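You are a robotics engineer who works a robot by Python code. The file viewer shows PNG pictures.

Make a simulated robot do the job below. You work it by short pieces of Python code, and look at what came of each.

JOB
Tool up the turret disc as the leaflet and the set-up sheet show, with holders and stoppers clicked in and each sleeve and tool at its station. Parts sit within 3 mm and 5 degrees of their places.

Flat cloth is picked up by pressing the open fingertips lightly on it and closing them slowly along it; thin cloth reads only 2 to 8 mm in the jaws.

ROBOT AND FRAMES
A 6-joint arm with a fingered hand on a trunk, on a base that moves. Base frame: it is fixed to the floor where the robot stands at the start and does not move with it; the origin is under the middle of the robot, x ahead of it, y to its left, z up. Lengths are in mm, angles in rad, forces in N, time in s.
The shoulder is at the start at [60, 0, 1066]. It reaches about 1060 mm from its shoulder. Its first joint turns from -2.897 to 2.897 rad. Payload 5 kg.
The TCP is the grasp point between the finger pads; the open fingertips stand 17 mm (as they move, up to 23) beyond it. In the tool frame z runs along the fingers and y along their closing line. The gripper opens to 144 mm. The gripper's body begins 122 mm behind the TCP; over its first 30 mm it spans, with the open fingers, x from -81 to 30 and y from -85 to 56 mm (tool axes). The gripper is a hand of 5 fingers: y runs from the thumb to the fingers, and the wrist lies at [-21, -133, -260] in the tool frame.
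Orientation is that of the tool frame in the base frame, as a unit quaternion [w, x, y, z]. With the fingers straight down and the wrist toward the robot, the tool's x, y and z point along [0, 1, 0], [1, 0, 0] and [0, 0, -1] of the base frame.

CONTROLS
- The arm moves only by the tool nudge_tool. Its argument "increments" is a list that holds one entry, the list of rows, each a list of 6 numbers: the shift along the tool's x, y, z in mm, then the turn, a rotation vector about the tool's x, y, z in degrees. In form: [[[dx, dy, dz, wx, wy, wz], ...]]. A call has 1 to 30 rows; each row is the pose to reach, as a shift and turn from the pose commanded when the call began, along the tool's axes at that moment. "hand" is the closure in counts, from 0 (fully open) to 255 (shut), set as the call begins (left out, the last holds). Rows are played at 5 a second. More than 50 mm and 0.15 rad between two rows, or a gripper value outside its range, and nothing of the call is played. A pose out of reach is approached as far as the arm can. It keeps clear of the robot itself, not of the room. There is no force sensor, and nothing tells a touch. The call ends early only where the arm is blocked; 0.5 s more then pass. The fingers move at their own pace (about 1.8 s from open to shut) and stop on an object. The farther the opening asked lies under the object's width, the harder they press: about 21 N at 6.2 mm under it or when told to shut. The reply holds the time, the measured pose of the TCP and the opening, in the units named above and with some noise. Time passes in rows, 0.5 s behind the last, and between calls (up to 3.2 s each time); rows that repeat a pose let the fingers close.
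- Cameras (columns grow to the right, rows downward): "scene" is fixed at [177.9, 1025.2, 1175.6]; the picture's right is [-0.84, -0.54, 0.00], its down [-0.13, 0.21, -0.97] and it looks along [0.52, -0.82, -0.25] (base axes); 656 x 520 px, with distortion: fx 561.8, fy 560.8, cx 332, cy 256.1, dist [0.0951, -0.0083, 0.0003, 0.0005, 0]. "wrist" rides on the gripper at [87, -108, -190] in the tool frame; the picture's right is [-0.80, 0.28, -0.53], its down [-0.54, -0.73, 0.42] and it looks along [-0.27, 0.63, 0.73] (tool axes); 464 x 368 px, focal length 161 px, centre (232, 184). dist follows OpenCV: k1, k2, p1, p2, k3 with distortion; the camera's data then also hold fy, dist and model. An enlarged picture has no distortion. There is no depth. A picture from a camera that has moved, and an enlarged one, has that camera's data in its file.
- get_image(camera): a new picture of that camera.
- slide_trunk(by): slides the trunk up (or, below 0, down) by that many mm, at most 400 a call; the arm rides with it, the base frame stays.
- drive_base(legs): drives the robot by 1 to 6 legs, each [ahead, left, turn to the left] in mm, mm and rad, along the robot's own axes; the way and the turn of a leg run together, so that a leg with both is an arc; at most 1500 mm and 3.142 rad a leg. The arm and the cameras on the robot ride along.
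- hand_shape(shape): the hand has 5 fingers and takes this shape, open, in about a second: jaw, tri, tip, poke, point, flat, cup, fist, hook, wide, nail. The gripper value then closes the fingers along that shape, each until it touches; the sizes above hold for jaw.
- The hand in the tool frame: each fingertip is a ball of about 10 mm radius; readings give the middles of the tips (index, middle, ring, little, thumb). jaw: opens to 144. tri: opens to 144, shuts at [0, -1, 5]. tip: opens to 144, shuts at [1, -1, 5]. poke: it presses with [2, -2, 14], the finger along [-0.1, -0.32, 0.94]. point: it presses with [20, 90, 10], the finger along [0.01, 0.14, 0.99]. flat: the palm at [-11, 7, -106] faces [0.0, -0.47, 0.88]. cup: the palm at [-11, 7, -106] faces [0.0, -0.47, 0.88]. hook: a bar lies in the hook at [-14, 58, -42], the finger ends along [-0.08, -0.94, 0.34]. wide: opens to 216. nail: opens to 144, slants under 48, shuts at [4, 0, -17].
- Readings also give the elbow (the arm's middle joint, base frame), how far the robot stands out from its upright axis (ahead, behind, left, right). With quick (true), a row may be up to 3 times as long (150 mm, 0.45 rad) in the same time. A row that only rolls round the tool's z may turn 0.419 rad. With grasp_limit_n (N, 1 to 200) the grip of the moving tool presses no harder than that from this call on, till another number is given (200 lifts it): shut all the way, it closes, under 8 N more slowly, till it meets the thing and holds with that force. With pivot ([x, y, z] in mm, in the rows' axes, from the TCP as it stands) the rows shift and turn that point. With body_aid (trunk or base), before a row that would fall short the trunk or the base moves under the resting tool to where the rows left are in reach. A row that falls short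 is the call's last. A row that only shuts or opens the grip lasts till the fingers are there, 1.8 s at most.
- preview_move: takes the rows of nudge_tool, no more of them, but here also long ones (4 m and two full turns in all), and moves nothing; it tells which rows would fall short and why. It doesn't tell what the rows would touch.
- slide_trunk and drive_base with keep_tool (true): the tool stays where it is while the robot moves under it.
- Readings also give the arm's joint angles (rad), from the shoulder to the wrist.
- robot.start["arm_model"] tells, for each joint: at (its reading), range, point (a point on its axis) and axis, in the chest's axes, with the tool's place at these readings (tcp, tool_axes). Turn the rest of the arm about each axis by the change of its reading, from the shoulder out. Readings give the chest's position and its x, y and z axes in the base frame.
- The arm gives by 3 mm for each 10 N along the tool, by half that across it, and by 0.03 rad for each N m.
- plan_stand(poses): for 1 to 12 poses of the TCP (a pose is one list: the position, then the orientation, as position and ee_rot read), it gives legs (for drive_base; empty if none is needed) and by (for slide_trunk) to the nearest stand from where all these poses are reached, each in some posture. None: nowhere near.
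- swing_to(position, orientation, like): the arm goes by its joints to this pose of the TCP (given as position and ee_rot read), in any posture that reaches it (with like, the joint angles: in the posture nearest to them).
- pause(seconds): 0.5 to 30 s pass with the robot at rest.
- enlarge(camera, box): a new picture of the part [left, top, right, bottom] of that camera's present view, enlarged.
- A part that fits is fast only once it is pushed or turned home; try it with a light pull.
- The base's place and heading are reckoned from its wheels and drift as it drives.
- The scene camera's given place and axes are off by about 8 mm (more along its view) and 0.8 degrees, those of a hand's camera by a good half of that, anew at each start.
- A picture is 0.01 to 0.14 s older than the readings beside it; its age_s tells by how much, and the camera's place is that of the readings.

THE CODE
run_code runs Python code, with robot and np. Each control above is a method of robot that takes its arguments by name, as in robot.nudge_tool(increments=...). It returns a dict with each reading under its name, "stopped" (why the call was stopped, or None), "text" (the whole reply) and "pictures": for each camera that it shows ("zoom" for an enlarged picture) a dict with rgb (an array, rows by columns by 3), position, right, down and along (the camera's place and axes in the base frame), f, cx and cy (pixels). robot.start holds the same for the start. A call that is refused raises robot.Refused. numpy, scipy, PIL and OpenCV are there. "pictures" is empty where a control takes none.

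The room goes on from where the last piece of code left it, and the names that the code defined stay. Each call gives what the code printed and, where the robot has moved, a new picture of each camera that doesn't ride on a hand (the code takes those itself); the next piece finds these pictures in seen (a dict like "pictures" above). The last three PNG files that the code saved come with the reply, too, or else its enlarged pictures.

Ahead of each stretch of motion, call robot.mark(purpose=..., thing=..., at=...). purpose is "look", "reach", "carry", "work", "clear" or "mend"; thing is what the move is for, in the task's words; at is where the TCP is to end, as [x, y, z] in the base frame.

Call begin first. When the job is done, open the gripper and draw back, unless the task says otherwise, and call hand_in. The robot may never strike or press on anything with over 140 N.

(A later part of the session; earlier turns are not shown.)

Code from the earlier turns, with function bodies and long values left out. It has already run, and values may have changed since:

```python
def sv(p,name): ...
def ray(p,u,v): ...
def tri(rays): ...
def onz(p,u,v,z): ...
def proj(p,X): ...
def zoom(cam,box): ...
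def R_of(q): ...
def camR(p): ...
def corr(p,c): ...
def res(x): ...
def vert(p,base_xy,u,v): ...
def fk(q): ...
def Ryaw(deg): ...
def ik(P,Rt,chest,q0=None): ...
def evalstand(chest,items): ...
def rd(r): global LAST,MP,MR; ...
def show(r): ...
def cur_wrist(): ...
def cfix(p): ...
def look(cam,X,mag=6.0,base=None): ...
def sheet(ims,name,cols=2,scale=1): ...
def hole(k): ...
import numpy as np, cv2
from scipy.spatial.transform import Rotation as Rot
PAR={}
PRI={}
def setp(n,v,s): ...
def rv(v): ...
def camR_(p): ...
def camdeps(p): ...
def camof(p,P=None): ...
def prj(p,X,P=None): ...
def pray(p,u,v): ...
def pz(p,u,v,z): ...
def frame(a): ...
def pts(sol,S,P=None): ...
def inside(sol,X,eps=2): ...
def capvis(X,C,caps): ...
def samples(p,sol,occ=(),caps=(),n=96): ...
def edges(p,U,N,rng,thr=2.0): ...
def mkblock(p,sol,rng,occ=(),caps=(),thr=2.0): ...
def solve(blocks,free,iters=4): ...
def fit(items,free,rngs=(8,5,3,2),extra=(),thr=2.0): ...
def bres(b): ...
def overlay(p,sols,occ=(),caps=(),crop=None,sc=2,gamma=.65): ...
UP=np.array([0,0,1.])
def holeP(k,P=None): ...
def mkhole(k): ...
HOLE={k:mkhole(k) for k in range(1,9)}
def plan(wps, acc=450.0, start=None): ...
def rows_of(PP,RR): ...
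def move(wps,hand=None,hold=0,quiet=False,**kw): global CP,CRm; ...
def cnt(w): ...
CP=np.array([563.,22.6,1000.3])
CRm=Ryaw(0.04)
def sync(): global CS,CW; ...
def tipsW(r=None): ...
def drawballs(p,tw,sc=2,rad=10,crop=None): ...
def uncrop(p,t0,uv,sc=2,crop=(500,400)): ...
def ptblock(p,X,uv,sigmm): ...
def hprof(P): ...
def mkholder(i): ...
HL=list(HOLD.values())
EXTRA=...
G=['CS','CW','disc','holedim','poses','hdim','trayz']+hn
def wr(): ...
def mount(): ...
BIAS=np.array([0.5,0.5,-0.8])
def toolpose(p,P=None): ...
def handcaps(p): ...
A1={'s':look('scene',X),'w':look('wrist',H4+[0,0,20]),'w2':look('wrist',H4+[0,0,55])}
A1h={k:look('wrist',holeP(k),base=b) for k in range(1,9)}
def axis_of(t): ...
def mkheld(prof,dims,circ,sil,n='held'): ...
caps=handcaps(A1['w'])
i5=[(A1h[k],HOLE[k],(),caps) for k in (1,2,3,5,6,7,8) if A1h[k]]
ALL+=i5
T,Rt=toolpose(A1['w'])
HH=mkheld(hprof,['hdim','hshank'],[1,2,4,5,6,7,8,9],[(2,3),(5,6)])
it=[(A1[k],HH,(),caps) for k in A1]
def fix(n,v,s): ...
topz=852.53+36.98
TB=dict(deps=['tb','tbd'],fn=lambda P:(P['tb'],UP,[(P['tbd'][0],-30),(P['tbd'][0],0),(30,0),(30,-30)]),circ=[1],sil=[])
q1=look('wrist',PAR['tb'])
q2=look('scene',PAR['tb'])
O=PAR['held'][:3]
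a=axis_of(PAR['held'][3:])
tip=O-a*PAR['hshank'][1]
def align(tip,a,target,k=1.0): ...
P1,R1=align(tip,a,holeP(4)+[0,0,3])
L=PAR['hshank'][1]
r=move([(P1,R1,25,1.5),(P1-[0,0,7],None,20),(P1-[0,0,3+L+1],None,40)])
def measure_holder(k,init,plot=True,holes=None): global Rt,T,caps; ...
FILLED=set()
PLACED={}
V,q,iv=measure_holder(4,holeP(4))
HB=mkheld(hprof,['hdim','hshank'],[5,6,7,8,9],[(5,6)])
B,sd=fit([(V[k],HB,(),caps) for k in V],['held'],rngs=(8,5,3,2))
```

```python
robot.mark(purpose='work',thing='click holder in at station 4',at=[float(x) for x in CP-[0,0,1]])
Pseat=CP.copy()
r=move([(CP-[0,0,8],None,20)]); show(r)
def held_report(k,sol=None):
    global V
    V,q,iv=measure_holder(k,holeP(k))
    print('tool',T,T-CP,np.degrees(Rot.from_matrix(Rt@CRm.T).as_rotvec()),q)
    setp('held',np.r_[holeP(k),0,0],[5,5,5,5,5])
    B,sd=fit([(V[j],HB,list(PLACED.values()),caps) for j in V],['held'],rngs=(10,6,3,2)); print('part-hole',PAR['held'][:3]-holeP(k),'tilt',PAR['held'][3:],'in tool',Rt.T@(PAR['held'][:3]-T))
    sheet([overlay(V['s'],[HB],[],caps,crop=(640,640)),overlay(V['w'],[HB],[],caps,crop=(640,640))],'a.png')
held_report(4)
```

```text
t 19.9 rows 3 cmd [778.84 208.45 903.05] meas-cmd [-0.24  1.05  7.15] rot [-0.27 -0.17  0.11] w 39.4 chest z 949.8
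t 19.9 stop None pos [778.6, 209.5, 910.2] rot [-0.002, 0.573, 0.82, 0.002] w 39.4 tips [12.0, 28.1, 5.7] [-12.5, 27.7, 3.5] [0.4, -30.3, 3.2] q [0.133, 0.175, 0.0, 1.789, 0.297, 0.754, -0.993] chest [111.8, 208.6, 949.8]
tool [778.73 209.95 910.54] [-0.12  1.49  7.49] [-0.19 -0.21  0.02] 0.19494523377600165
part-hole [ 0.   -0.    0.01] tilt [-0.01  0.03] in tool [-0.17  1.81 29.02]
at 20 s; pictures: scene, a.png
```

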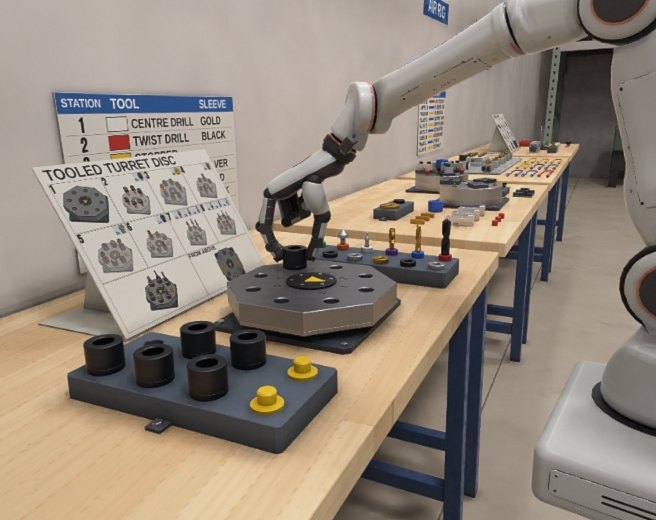

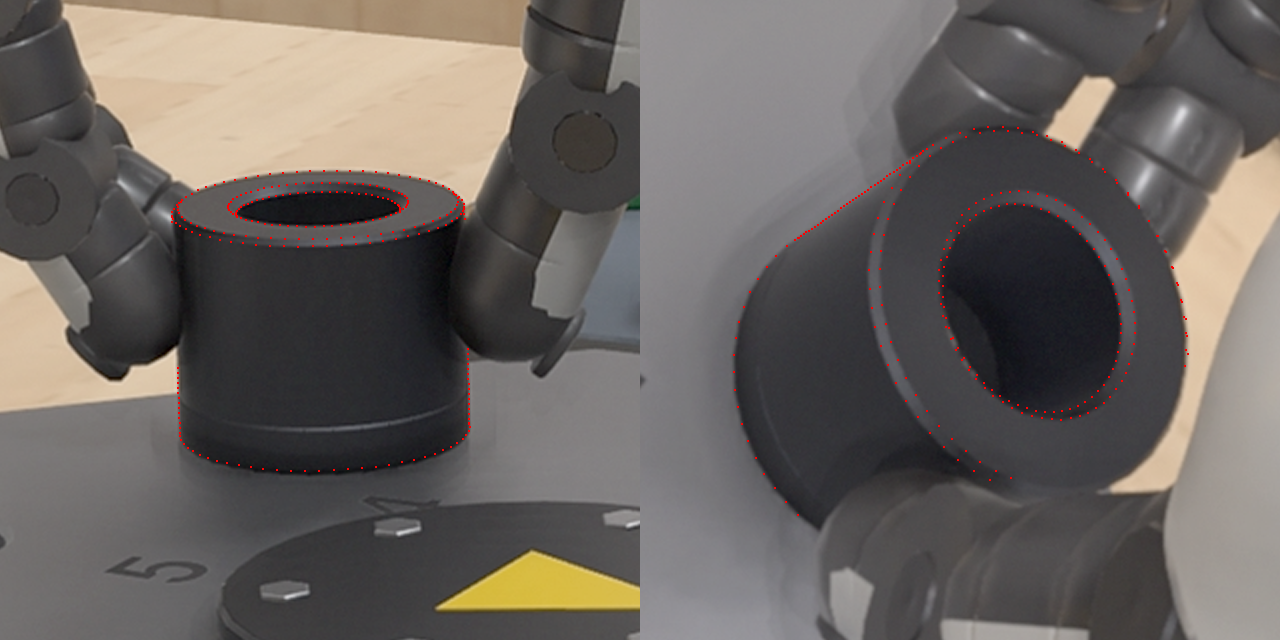

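```python
robot.mark(purpose='work',thing='light pull on holder at station 4',at=[float(x) for x in Pseat])
r=move([(Pseat+[0,0,2.5],None,25)]); show(r)
held_report(4)
```

```text
t 20.7 rows 3 cmd [778.84 208.45 913.55] meas-cmd [-0.94  0.35 -2.45] rot [-0.4   0.05  0.05] w 38.8 chest z 949.4
t 20.7 stop None pos [777.9, 208.8, 911.1] rot [-0.003, 0.573, 0.819, 0.0] w 38.8 tips [13.8, 29.2, 5.1] [-13.5, 28.5, 5.0] [0.4, -30.3, 3.2] q [0.133, 0.169, 0.0, 1.787, 0.286, 0.763, -0.986] chest [113.1, 208.1, 949.4]
tool [779.63 210.46 910.58] [ 0.79  2.01 -2.96] [-0.41  0.24  0.14] 0.8067665998481728
part-hole [-0.3   0.62  0.22] tilt [-0.22  0.8 ] in tool [ 0.37  0.97 28.84]
at 21 s; pictures: scene, a.png
```

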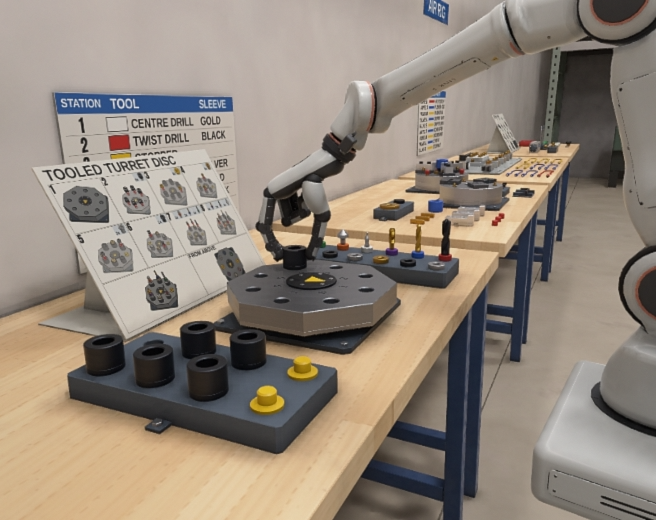

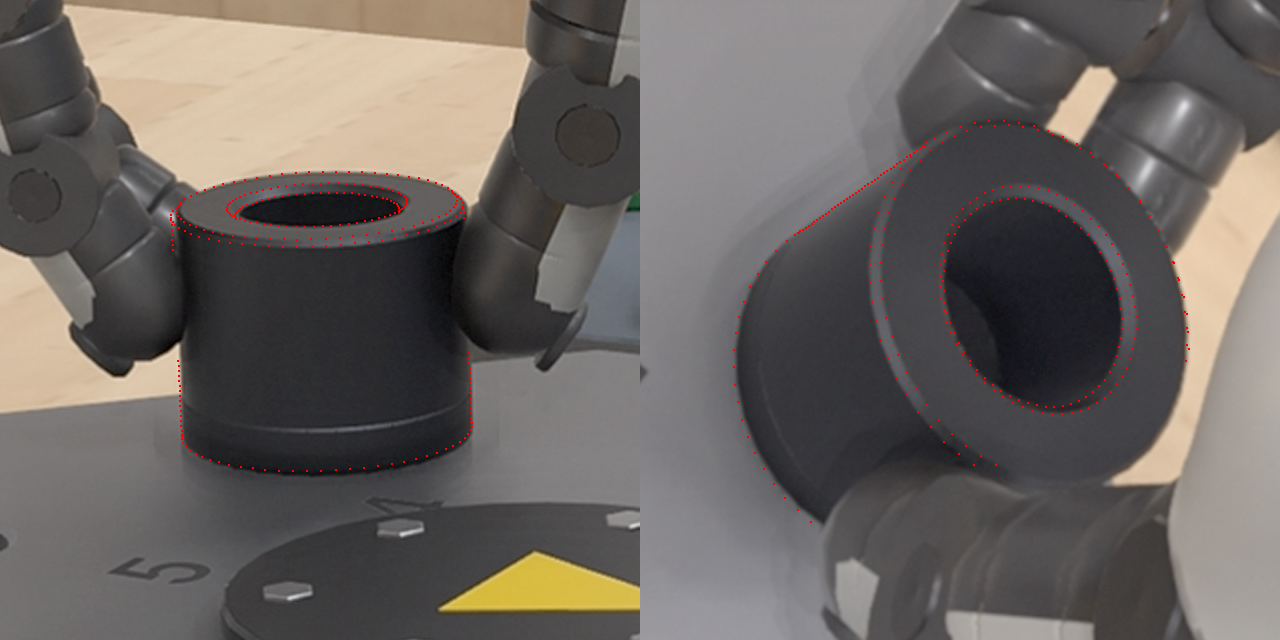

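```python
V,q,iv=measure_holder(4,holeP(4))
n='pose%d'%V['w']['pose']; print(q,PAR[n])
B,sd=fit(iv,['poses'],rngs=(5,5,4,3,2)); print(PAR[n],[round(np.median(np.abs(bres(x))),2) for x in B])
sheet([overlay(i[0],[i[1]],crop=(400,360),sc=2) for i in iv if i[0]],'a.png',cols=4)
VS2={k:look('scene',holeP(k)) for k in (1,2,6,7,8)}
d0=PAR['disc'].copy(); B,sd=fit([(VS2[k],HOLE[k]) for k in VS2],['disc'],rngs=(3,2,2)); print(PAR['disc']-d0); PAR['disc']=d0
```

```text
0.19406783279354445 [-2.46 -1.08 -0.44  0.02  0.02  0.09]
[-2.46 -1.08 -0.44  0.02  0.02  0.09] [np.float64(0.36), np.float64(0.21), np.float64(0.1), np.float64(0.19), np.float64(0.14), np.float64(0.21), np.float64(0.32)]
[-1.54  2.17  0.86 -0.32 -0.03]
at 21 s; pictures: a.png
```

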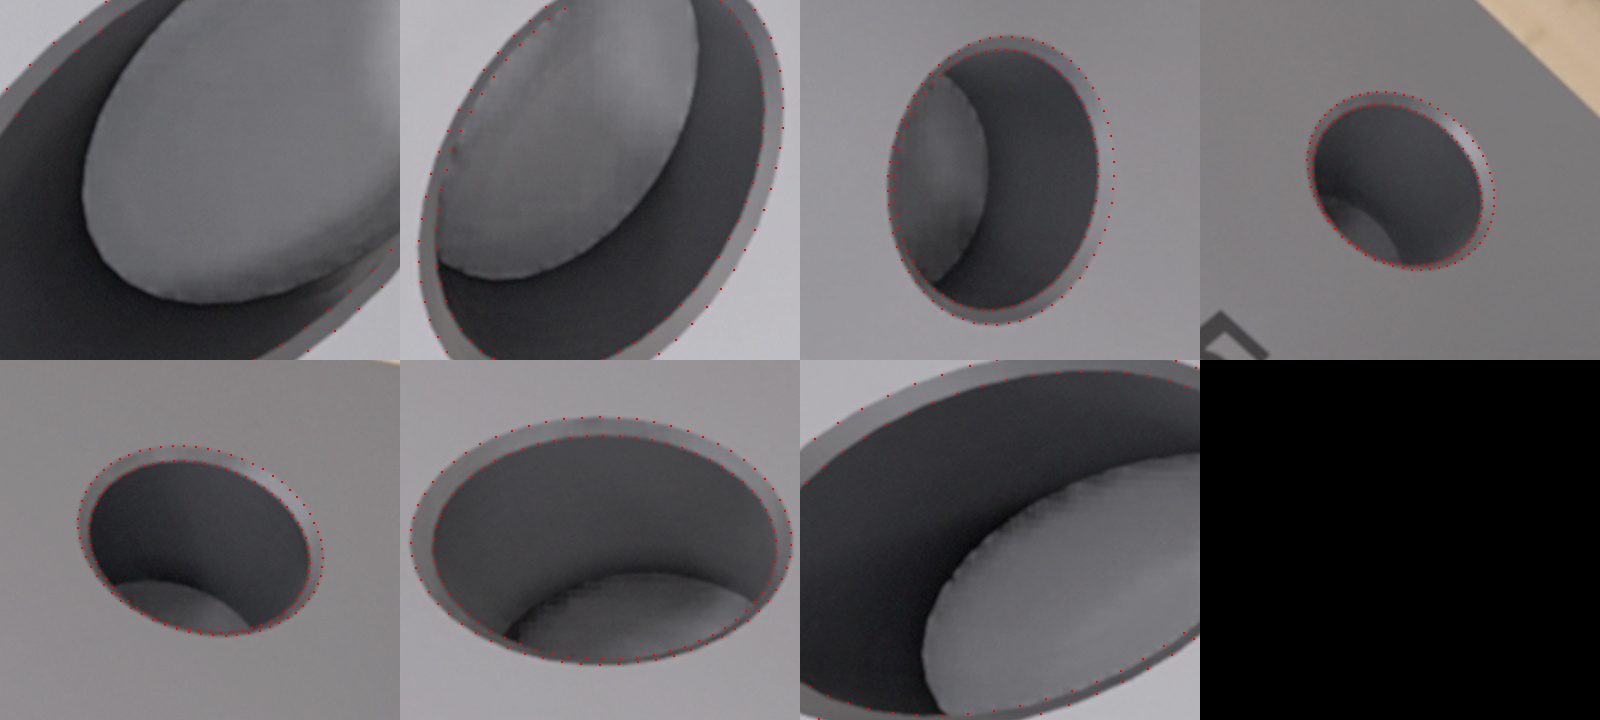

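```python
def mkplaced(k):
    n='s%d'%k
    return dict(deps=[n,'hdim'],fn=lambda P:(P[n][:3],UP,hprof(P)),circ=[6,7,8,9],sil=[(5,6)])
def localize(iv,p):
    n='pose%d'%p['pose']; camof(p); iv=[i for i in iv if i[0] is not None]
    best=None; T0,_=toolpose(p); base=PAR[n].copy()
    inits=[base[:3]+(CP+BIAS-T0),np.zeros(3)]+[base[:3]+(CP+BIAS-T0)+np.array(d) for d in ([1.5,0,0],[-1.5,0,0],[0,1.5,0],[0,-1.5,0],[0,0,2],[0,0,-2])]
    for i0 in inits:
        PAR[n]=np.r_[i0,0,0,0]
        B,sd=fit(iv,['poses'],rngs=(16,12,9,6,4,3,2)); q=np.median(np.abs(np.concatenate([bres(x) for x in B])))
        if best is None or q<best[0]: best=(q,PAR[n].copy())
        if q<0.42: break
    PAR[n]=best[1]; return best[0]
BIAS=np.array([-0.5,1.0,-0.3])
TRAYH=set(range(6))-{3}
def world_items(b,caps,skip=None):
    occ=list(PLACED.values())+list(EXTRAOCC)
    iv=[(look('wrist',holeP(j),base=b),HOLE[j],occ,caps) for j in range(1,9) if j!=skip and j not in FILLED]
    iv+=[(look('wrist',PAR['s%d'%j][:3]+[0,0,30],base=b),PLACED[j],occ,caps) for j in PLACED if j!=skip]
    return iv
EXTRAOCC=[]
def locate(skip=None):
    global T,Rt,caps,WB
    WB=wr(); caps=handcaps(WB); iv=world_items(WB,caps,skip); q=localize(iv,WB)
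    T,Rt=toolpose(WB); caps=handcaps(WB)
    print('tool',T,'-cmd',T-CP,'rot',np.degrees(Rot.from_matrix(Rt@CRm.T).as_rotvec()),'q %.2f'%q); return iv
def fitheld(sol,V,init,occ=(),rngs=(12,9,6,4,3,2,2),tilt=(0,0),starts=None):
    best=None
    for d in starts or ([0,0,0],[1.5,0,0],[-1.5,0,0],[0,1.5,0],[0,-1.5,0],[0,0,1.5],[0,0,-1.5]):
        setp('held',np.r_[init+np.array(d),tilt],[5,5,5,5,5])
        B,sd=fit([(v,sol,occ,caps) for v in V if v is not None],['held'],rngs=rngs)
        rr=np.concatenate([np.abs(bres(x)) for x in B]); score=(rr<0.7).sum()
        if best is None or score>best[0]: best=(score,PAR['held'].copy(),np.median(rr),sd['held'],len(rr))
    PAR['held']=best[1]; print('held fit n',best[0],'/',best[4],'med %.2f'%best[2],'sd',best[3]); return PAR['held'][:3].copy(),axis_of(PAR['held'][3:])
GRIPH=np.array([-0.6,2.3,30.3])
def fetch_holder(i,k,first=None):
    h=PAR['h%d'%i]; Rp=Ryaw(32); Pg=np.r_[h,851.55]-Rp@GRIPH-BIAS
    robot.mark(purpose='clear',thing='holder',at=[float(x) for x in np.r_[CP[:2],945]])
    move([],hand=cnt(58),quiet=True)
    robot.mark(purpose='reach',thing='holder',at=[float(x) for x in Pg])
    move([(np.r_[CP[:2],962],None,150,22),(np.r_[Pg[:2],945],Rp,230,35),(Pg,None,90)])
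    r=move([],hand=cnt(33)); show(r)
    assert 36<r['gripper_width']<42
    TRAYH.discard(i)
    Rd=Ryaw(20); Ph=holeP(k)+[0,0,28+6]-Rd@GRIPH-BIAS
    robot.mark(purpose='carry',thing='holder to station %d'%k,at=[float(x) for x in Ph-[0,0,34]])
    p0=CP.copy()
    move([(p0+[0,0,32],None,80,0),(np.r_[p0[:2],966],None,150,35),(np.r_[Ph[:2],962],Rd,230,14),(Ph,None,80)])
def measure_h(k):
    global tip,a,V
    locate(skip=k); H=holeP(k)
    V=[look('scene',H+[0,0,35]),look('wrist',H+[0,0,35],base=WB)]
    O,a=fitheld(HH,V,T+Rt@GRIPH,list(PLACED.values())); tip=O-a*PAR['hshank'][1]
    print('tip-hole',tip-H,'tilt',PAR['held'][3:],'in tool',Rt.T@(O-T))
    oc=list(PLACED.values())+[HH]
    sheet([overlay(v,[HH,HOLE[k]],oc,caps,crop=(640,640)) for v in V],'a.png')
FILLED.add(4); setp('s4',holeP(4),[.2,.2,.2]); PLACED[4]=mkplaced(4)
fetch_holder(0,5); measure_h(5)
```

```text
t 26.7 rows 17 cmd [775.07 626.09 882.15] meas-cmd [ 1.53 -0.39 -0.05] rot [-0.14  0.21 -0.05] w 58.2 chest z 949.6
t 28.0 rows 1 cmd [775.07 626.09 882.15] meas-cmd [ 0.73  0.51 -0.95] rot [-0.14  0.21 -0.05] w 41.9 chest z 949.5
t 28.0 stop None pos [775.8, 626.6, 881.2] rot [-0.001, 0.485, 0.874, -0.002] w 41.9 tips [12.6, 29.7, 4.9] [-13.0, 28.9, 3.9] [0.3, -28.7, 3.4] q [-0.581, 0.489, 0.0, 1.426, -0.199, 0.677, -0.134] chest [112.4, 208.5, 949.5]
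t 31.3 rows 14 cmd [799.38 284.71 946.12] meas-cmd [-0.58 -0.11 -2.02] rot [-0.22  0.29  0.04] w 41.3 chest z 949.5
tool [798.66 285.19 944.29] -cmd [-0.73  0.47 -1.83] rot [-0.17  0.19  0.  ] q 0.17
held fit n 848 / 977 med 0.20 sd [0.04 0.04 0.03 0.07 0.06]
tip-hole [-0.04 -1.26  5.59] tilt [-1.19 -0.28] in tool [-0.71  2.42 29.24]
at 31 s; pictures: scene, a.png
```

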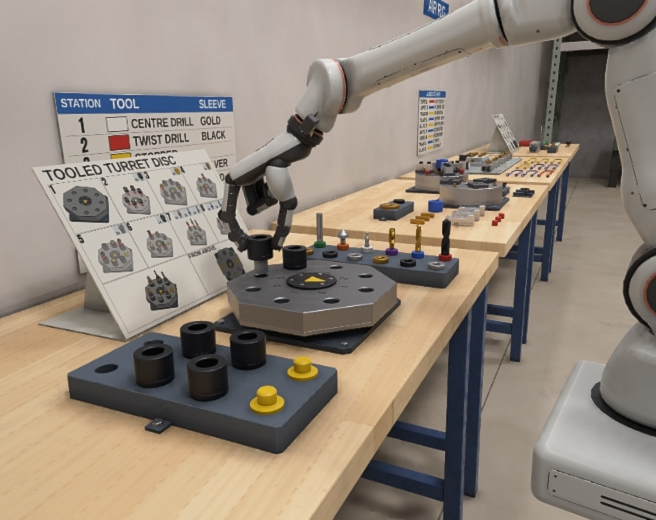

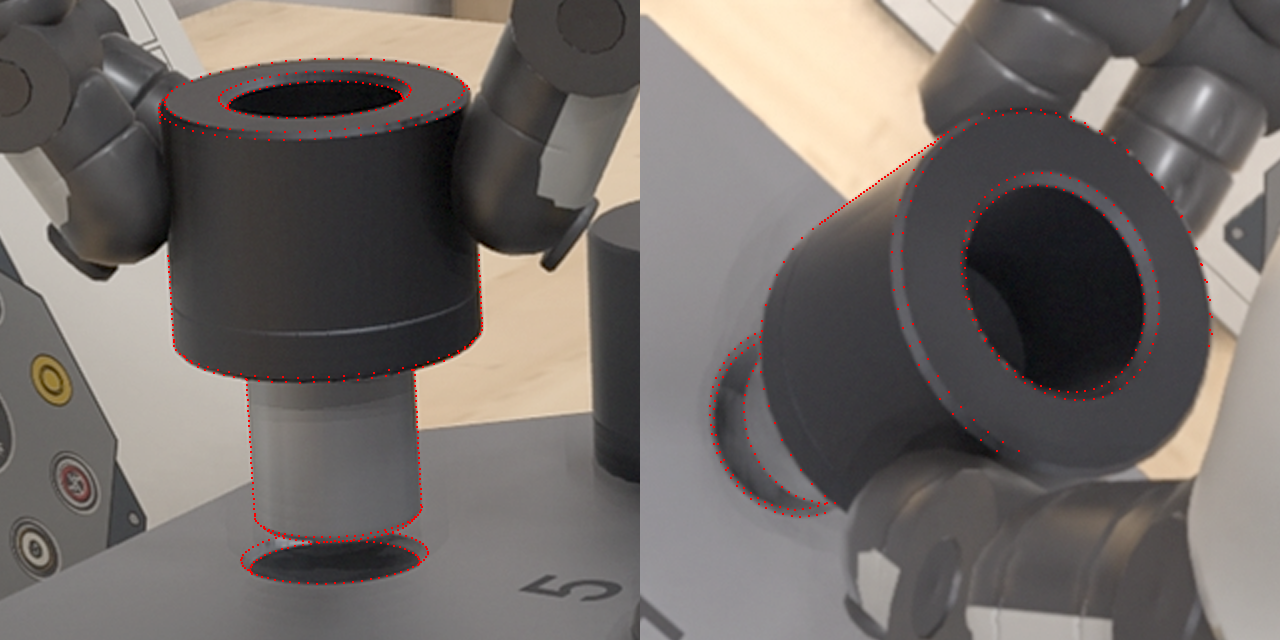

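```python
def insert_holder(k):
    L=PAR['hshank'][1]; P1,R1=align(tip,a,holeP(k)+[0,0,2.5]); Pf=P1-[0,0,2.5+L]
    move([(P1,R1,20,1),(P1-[0,0,6],None,20),(Pf+[0,0,2],None,45),(Pf-[0,0,9],None,25)])
    robot.mark(purpose='work',thing='light pull on clicked holder at station %d'%k,at=[float(x) for x in Pf])
    move([(Pf+[0,0,1.5],None,30)])
    locate(skip=k); H=holeP(k)
    V=[look('scene',H+[0,0,20]),look('wrist',H+[0,0,20],base=WB)]
    O,a_=fitheld(HB,V,H,list(PLACED.values()),rngs=(6,4,3,2,2),starts=[[0,0,0],[0,0,1.5]])
    print('part-hole',O-H,'tilt',PAR['held'][3:],'in tool',Rt.T@(O-T))
    sheet([overlay(v,[HB],list(PLACED.values()),caps,crop=(640,640)) for v in V],'b.png')
    ok=np.abs(O-H).max()<0.25 and (T-CP)[2]<-1.2
    if ok: FILLED.add(k); setp('s%d'%k,H,[.2,.2,.2]); PLACED[k]=mkplaced(k)
    print('OK' if ok else 'CHECK'); return ok
insert_holder(5)
```

```text
t 33.3 rows 9 cmd [799.7  284.79 903.6 ] meas-cmd [ 1.1  -0.29  6.5 ] rot [-0.04 -0.24 -0.05] w 39.6 chest z 949.6
t 34.1 rows 3 cmd [799.7  284.79 914.1 ] meas-cmd [ 0.5  -0.19 -2.1 ] rot [-0.26  0.05  0.05] w 39.6 chest z 949.4
tool [799.41 285.14 911.27] -cmd [-0.29  0.36 -2.83] rot [-0.22 -0.04  0.08] q 0.20
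held fit n 642 / 756 med 0.22 sd [0.07 0.06 0.04 0.1  0.1 ]
part-hole [-0.09  0.02  0.09] tilt [-0.01  0.04] in tool [-0.35  1.87 29.66]
OK
at 34 s; pictures: scene, b.png
```

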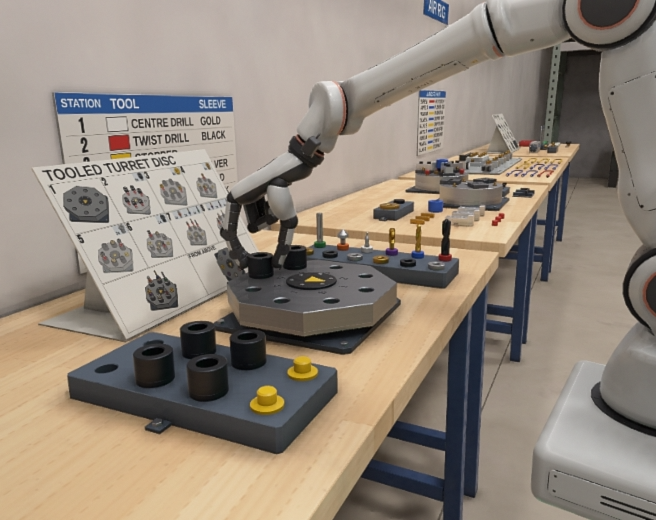

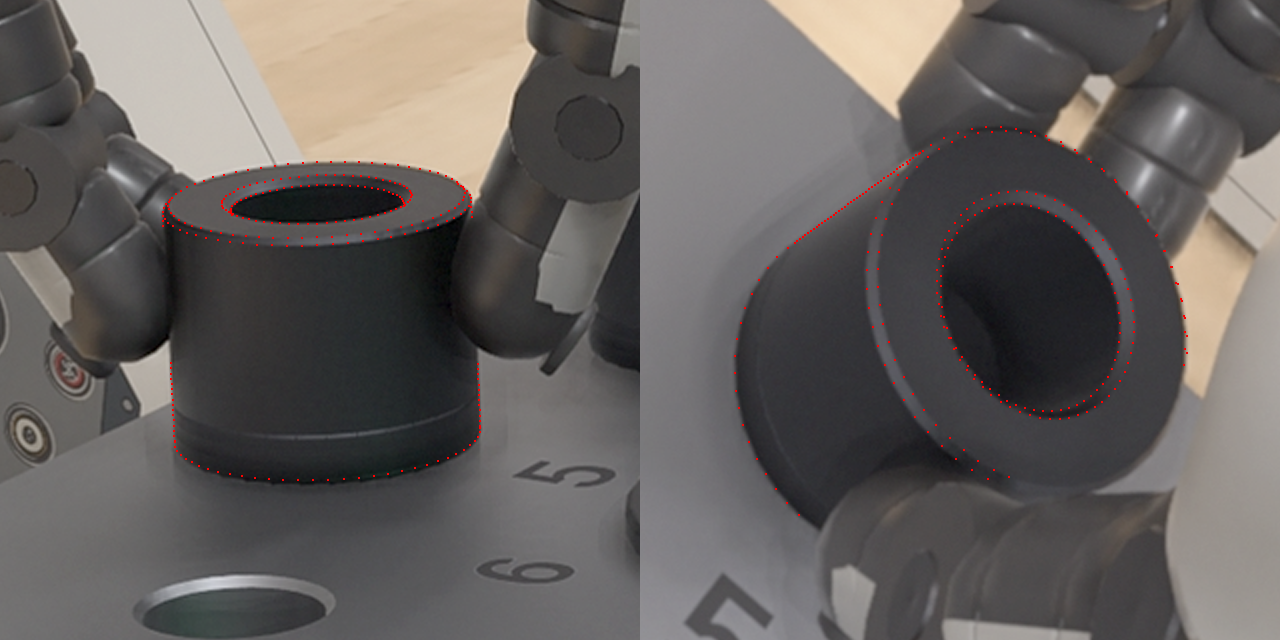

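```python
def insert_holder(k):
    L=PAR['hshank'][1]; P1,R1=align(tip,a,holeP(k)+[0,0,2.5]); Pf=P1-[0,0,2.5+L]; zb=(T-CP)[2]
    move([(P1,R1,20,1),(P1-[0,0,6],None,20),(Pf+[0,0,2],None,45),(Pf-[0,0,9],None,25)])
    robot.mark(purpose='work',thing='light pull on clicked holder at station %d'%k,at=[float(x) for x in Pf])
    move([(Pf+[0,0,2.2],None,30)])
    locate(skip=k); H=holeP(k)
    V=[look('scene',H+[0,0,20]),look('wrist',H+[0,0,20],base=WB)]
    O,a_=fitheld(HB,V,H,list(PLACED.values()),rngs=(6,4,3,2,2),starts=[[0,0,0],[0,0,1.5]])
    print('part-hole',O-H,'tilt',PAR['held'][3:],'in tool',Rt.T@(O-T),'pull mm',zb-(T-CP)[2])
    sheet([overlay(v,[HB],list(PLACED.values()),caps,crop=(640,640)) for v in V],'b.png')
    ok=np.abs(O-H).max()<0.25 and zb-(T-CP)[2]>0.9
    if ok: FILLED.add(k); setp('s%d'%k,H,[.2,.2,.2]); PLACED[k]=mkplaced(k)
    print('OK' if ok else 'CHECK'); return ok
fetch_holder(4,6); measure_h(6)
```

```text
t 38.9 rows 13 cmd [705.98 532.81 882.15] meas-cmd [ 2.82  0.09 -1.05] rot [ 0.27  0.25 -0.15] w 58.7 chest z 950.4
t 40.2 rows 1 cmd [705.98 532.81 882.15] meas-cmd [ 2.82  0.19 -1.35] rot [ 0.27  0.25 -0.15] w 38.7 chest z 950.3
t 40.2 stop None pos [708.8, 533.0, 880.8] rot [-0.003, 0.486, 0.874, 0.001] w 38.7 tips [12.8, 28.8, 6.0] [-12.8, 27.7, 4.7] [0.6, -31.2, 4.5] q [-0.499, 0.197, 0.0, 1.833, -0.056, 0.543, -0.255] chest [111.8, 208.8, 950.3]
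t 42.9 rows 11 cmd [760.82 352.67 946.12] meas-cmd [ 0.58 -1.67  0.08] rot [0.   0.   0.04] w 37.2 chest z 950.3
tool [760.53 352.02 945.95] -cmd [-0.29 -0.65 -0.17] rot [ 0.05  0.06 -0.04] q 0.21
held fit n 808 / 972 med 0.28 sd [0.04 0.05 0.03 0.07 0.06]
tip-hole [-0.83 -1.44  6.74] tilt [-0.05 -0.37] in tool [ 0.    1.24 29.76]
at 43 s; pictures: scene, a.png
```

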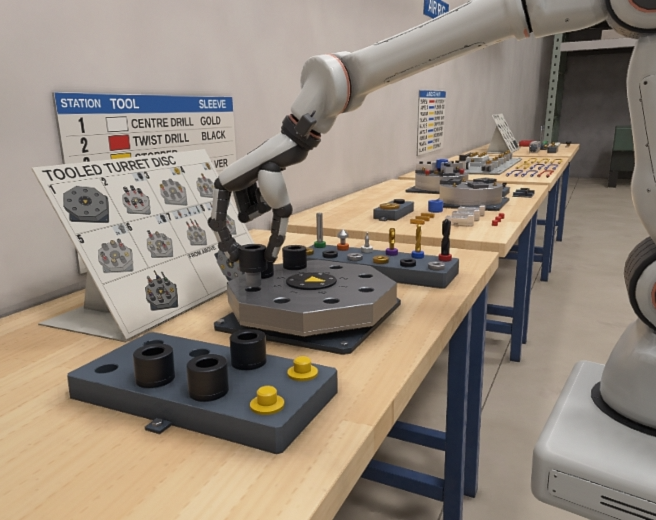

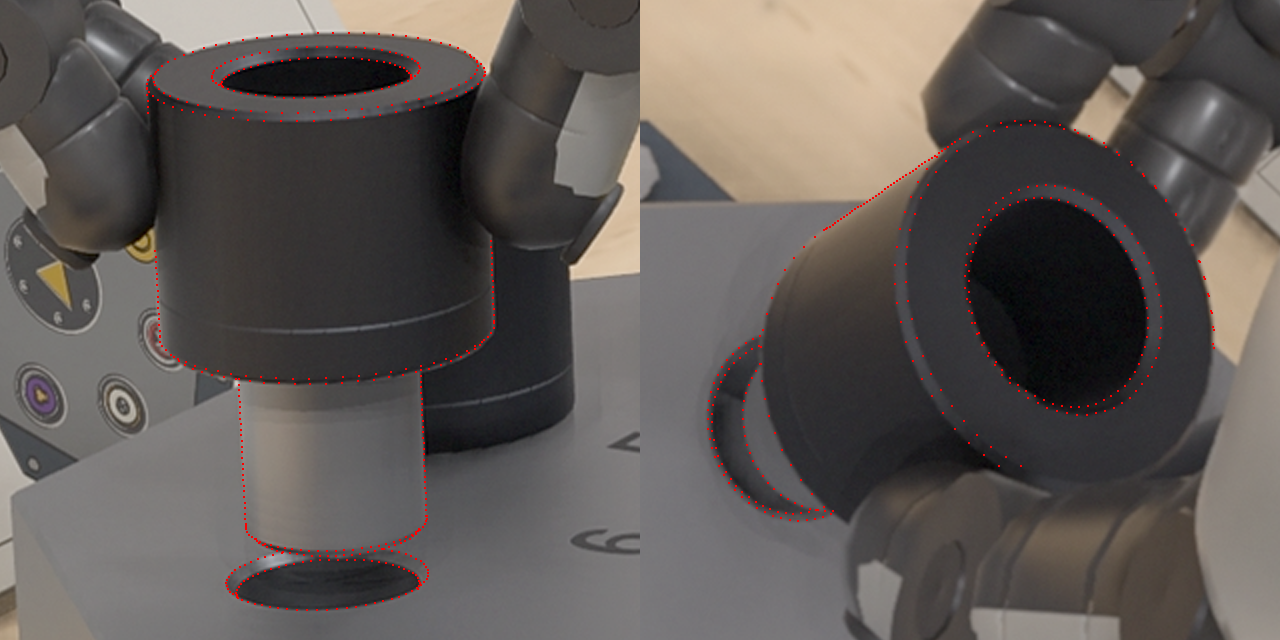

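```python
if insert_holder(6):
    fetch_holder(1,2); measure_h(2)
```

```text
t 45.0 rows 8 cmd [762.03 354.06 902.45] meas-cmd [ 0.07 -1.26  9.15] rot [-0.05 -0.37 -0.05] w 37.3 chest z 949.1
t 46.1 rows 3 cmd [762.03 354.06 913.65] meas-cmd [ 0.77 -0.66 -2.95] rot [-0.08 -0.22  0.04] w 36.8 chest z 949.6
tool [761.89 354.13 911.74] -cmd [-0.13  0.07 -1.91] rot [-0.11 -0.17 -0.01] q 0.25
held fit n 660 / 758 med 0.24 sd [0.07 0.06 0.04 0.1  0.1 ]
part-hole [-0.07  0.04  0.11] tilt [-0.01 -0.02] in tool [-0.44  0.72 30.11] pull mm 1.7453352285469919
OK
t 50.8 rows 13 cmd [695.63 616.2  882.15] meas-cmd [ 0.57  0.7  -0.95] rot [ 0.01  0.26 -0.25] w 57.9 chest z 949.8
t 51.9 rows 1 cmd [695.63 616.2  882.15] meas-cmd [ 0.57  0.4  -1.05] rot [-0.04  0.16 -0.25] w 40.7 chest z 949.7
t 51.9 stop None pos [696.2, 616.6, 881.1] rot [-0.001, 0.487, 0.874, -0.001] w 40.7 tips [12.5, 29.8, 4.8] [-13.1, 28.9, 5.3] [0.2, -27.8, 3.6] q [-0.648, 0.29, 0.0, 1.707, -0.262, 0.583, 0.026] chest [113.2, 208.1, 949.7]
t 56.2 rows 16 cmd [635.33 191.6  946.12] meas-cmd [1.47 0.3  0.48] rot [-0.06  0.32  0.04] w 39.2 chest z 948.7
tool [635.53 191.85 946.38] -cmd [0.2  0.24 0.26] rot [-0.05  0.23  0.08] q 0.34
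held fit n 854 / 978 med 0.19 sd [0.04 0.05 0.03 0.07 0.06]
tip-hole [ 0.88 -1.18  5.79] tilt [-0.52  0.06] in tool [-0.85  2.56 31.12]
at 56 s; pictures: scene, b.png, a.png
```

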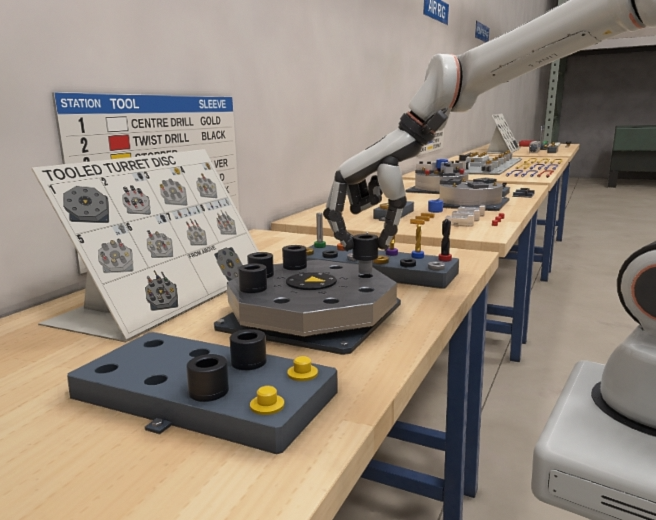

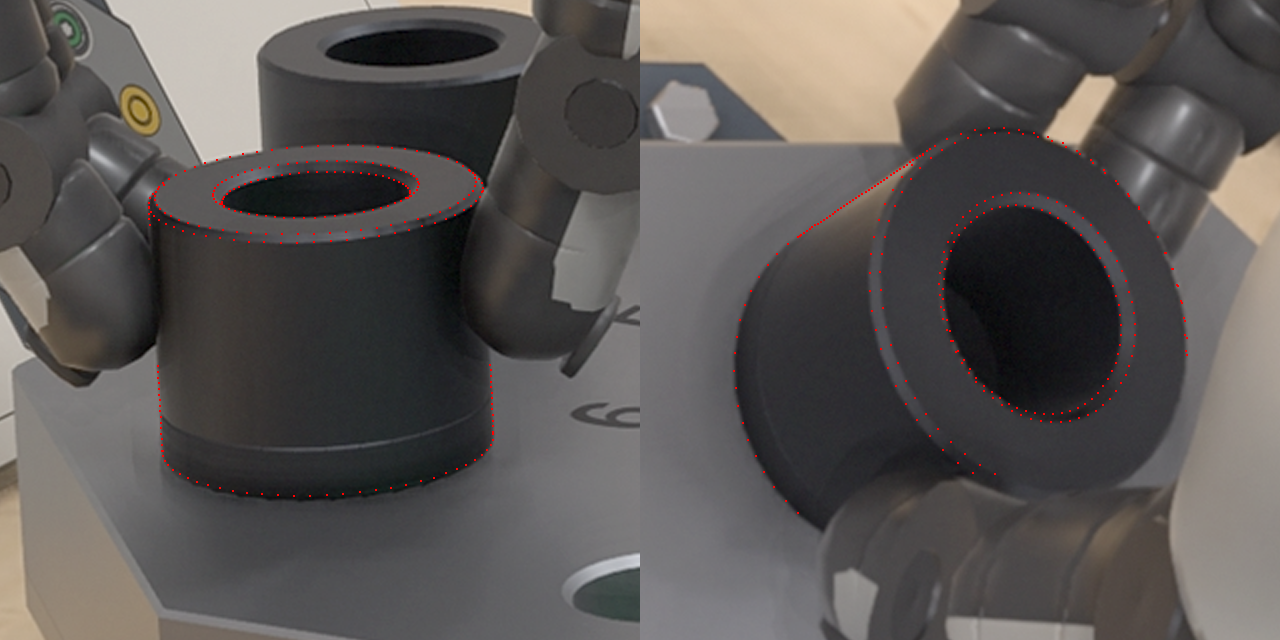

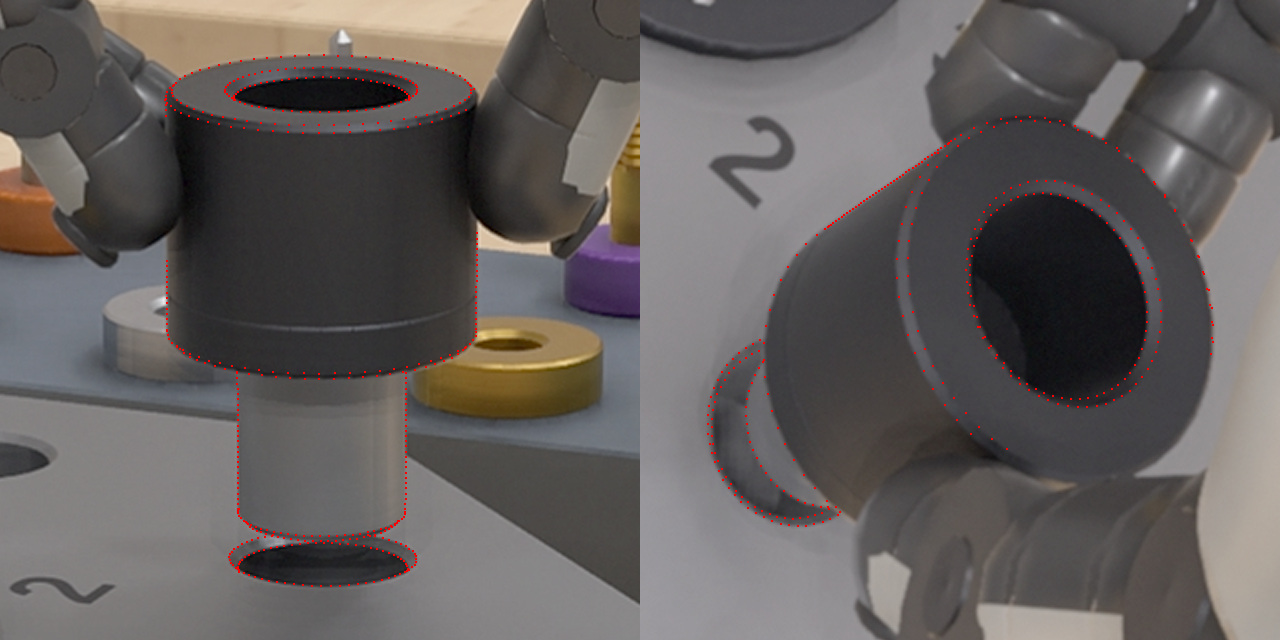

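```python
if insert_holder(2):
    fetch_holder(5,1); measure_h(1)
```

```text
t 58.3 rows 8 cmd [634.39 192.25 903.38] meas-cmd [ 1.41 -0.05  8.42] rot [-0.21 -0.3   0.04] w 39.8 chest z 950.4
t 59.3 rows 3 cmd [634.39 192.25 914.58] meas-cmd [ 0.51 -0.15 -1.58] rot [-0.33 -0.07  0.11] w 37.5 chest z 948.8
tool [634.21 192.7  912.92] -cmd [-0.18  0.45 -1.66] rot [-0.27 -0.04  0.06] q 0.35
held fit n 652 / 765 med 0.20 sd [0.06 0.06 0.04 0.1  0.1 ]
part-hole [-0.02 -0.    0.04] tilt [-0.06  0.01] in tool [-1.01  2.73 31.37] pull mm 1.9264800120160999
OK
t 64.6 rows 15 cmd [626.57 522.93 882.15] meas-cmd [ 0.03  0.57 -2.55] rot [ 0.04 -0.16 -0.15] w 58.5 chest z 949.7
t 65.9 rows 1 cmd [626.57 522.93 882.15] meas-cmd [ 0.33  0.07 -2.75] rot [ 0.04 -0.16 -0.15] w 39.0 chest z 949.6
t 65.9 stop None pos [626.9, 523.0, 879.4] rot [0.001, 0.486, 0.874, 0.001] w 39.0 tips [13.3, 29.6, 6.2] [-12.8, 28.4, 4.7] [0.6, -30.1, 3.3] q [-0.571, 0.0, 0.0, 2.072, -0.14, 0.487, -0.098] chest [112.7, 207.7, 949.6]
t 69.0 rows 13 cmd [596.76 259.56 946.12] meas-cmd [ 0.74 -0.06  0.48] rot [-0.03  0.16 -0.21] w 37.6 chest z 949.9
tool [596.37 260.45 946.07] -cmd [-0.39  0.89 -0.05] rot [-0.21  0.03  0.16] q 0.41
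held fit n 830 / 978 med 0.26 sd [0.04 0.05 0.03 0.07 0.06]
tip-hole [-0.68 -1.11  7.36] tilt [ 0.06 -0.04] in tool [-1.2   1.23 29.26]
at 69 s; pictures: scene, b.png, a.png
```

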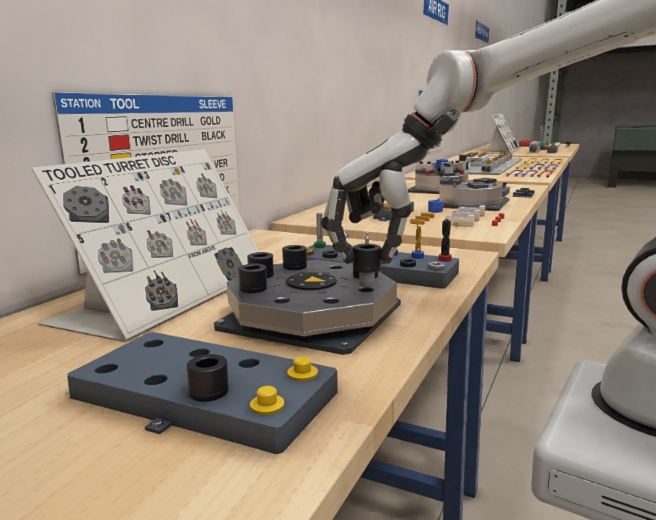

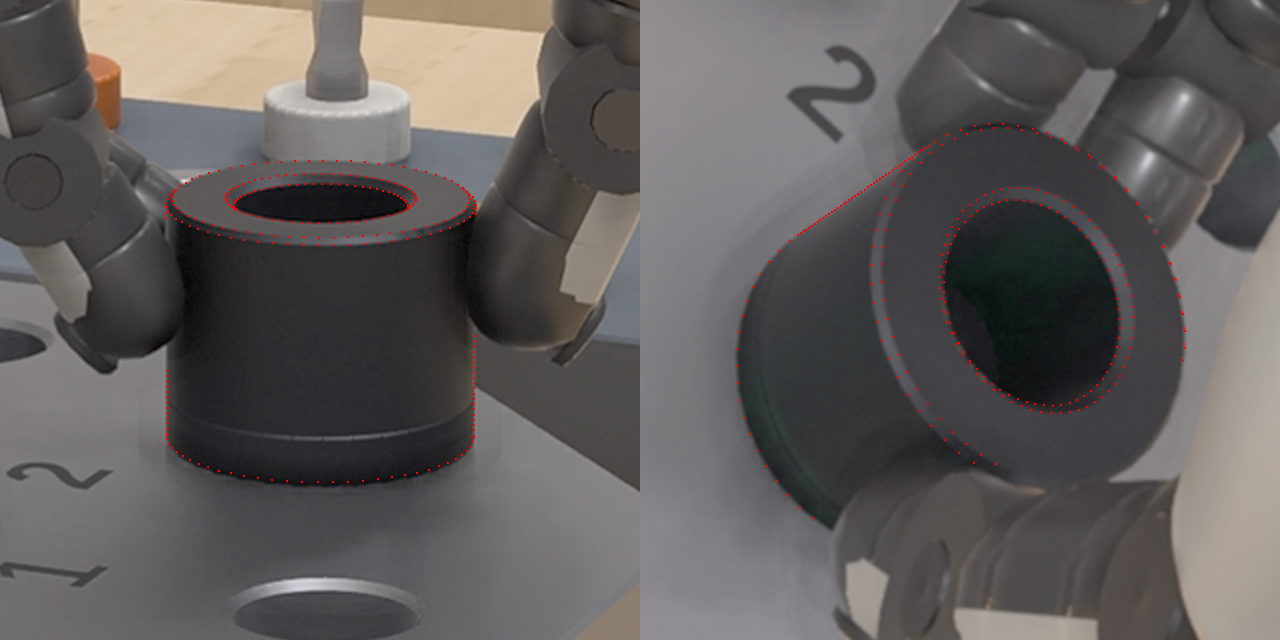

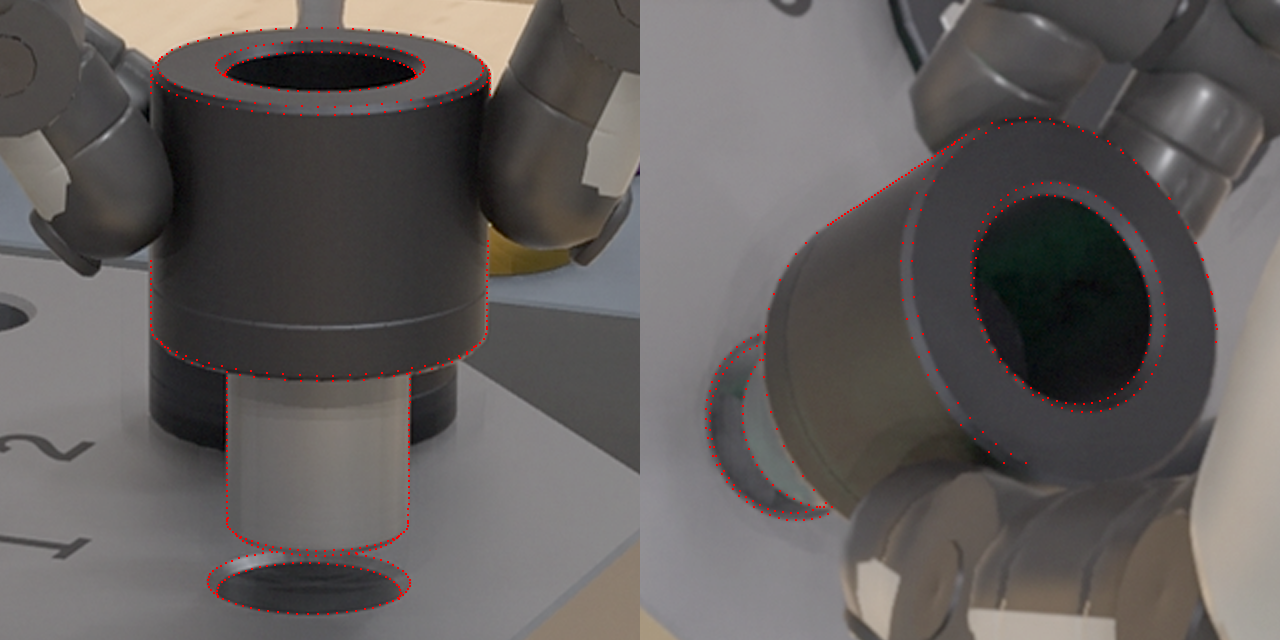

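```python
if insert_holder(1):
    fetch_holder(2,8); measure_h(8)
```

```text
t 71.1 rows 8 cmd [597.48 260.73 901.83] meas-cmd [1.42 0.37 8.37] rot [-0.   -0.14 -0.3 ] w 38.5 chest z 950.9
t 72.1 rows 3 cmd [597.48 260.73 913.03] meas-cmd [ 1.12  0.27 -2.03] rot [ 0.03  0.12 -0.3 ] w 37.4 chest z 949.7
tool [597.15 261.28 911.01] -cmd [-0.33  0.55 -2.01] rot [ 0.03  0.22 -0.13] q 0.40
held fit n 652 / 765 med 0.22 sd [0.06 0.06 0.04 0.09 0.09]
part-hole [ 0.16 -0.09  0.04] tilt [-0.08 -0.01] in tool [-1.14  1.47 29.45] pull mm 1.962744094431514
OK
t 78.3 rows 15 cmd [616.19 606.3  882.15] meas-cmd [ 1.51  1.3  -1.55] rot [-0.14  0.21 -0.15] w 58.8 chest z 950.4
t 79.6 rows 1 cmd [616.19 606.3  882.15] meas-cmd [ 1.71  1.4  -1.75] rot [-0.14  0.21 -0.15] w 40.8 chest z 950.3
t 79.6 stop None pos [617.9, 607.7, 880.4] rot [-0.001, 0.486, 0.874, -0.002] w 40.8 tips [11.5, 30.0, 4.6] [-13.0, 27.6, 4.6] [-0.3, -30.4, 4.7] q [-0.737, 0.119, 0.0, 1.932, -0.38, 0.541, 0.223] chest [111.7, 209.6, 950.3]
t 82.6 rows 13 cmd [617.54 334.88 946.12] meas-cmd [ 0.46 -0.58  1.58] rot [-0.06  0.32 -0.05] w 39.4 chest z 949.1
tool [617.24 335.58 947.26] -cmd [-0.3   0.7   1.14] rot [ 0.05  0.4  -0.15] q 0.29
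held fit n 838 / 985 med 0.22 sd [0.04 0.04 0.03 0.07 0.06]
tip-hole [-0.01 -0.38  8.25] tilt [-0.22 -0.01] in tool [-0.59  2.3  29.54]
at 83 s; pictures: scene, b.png, a.png
```

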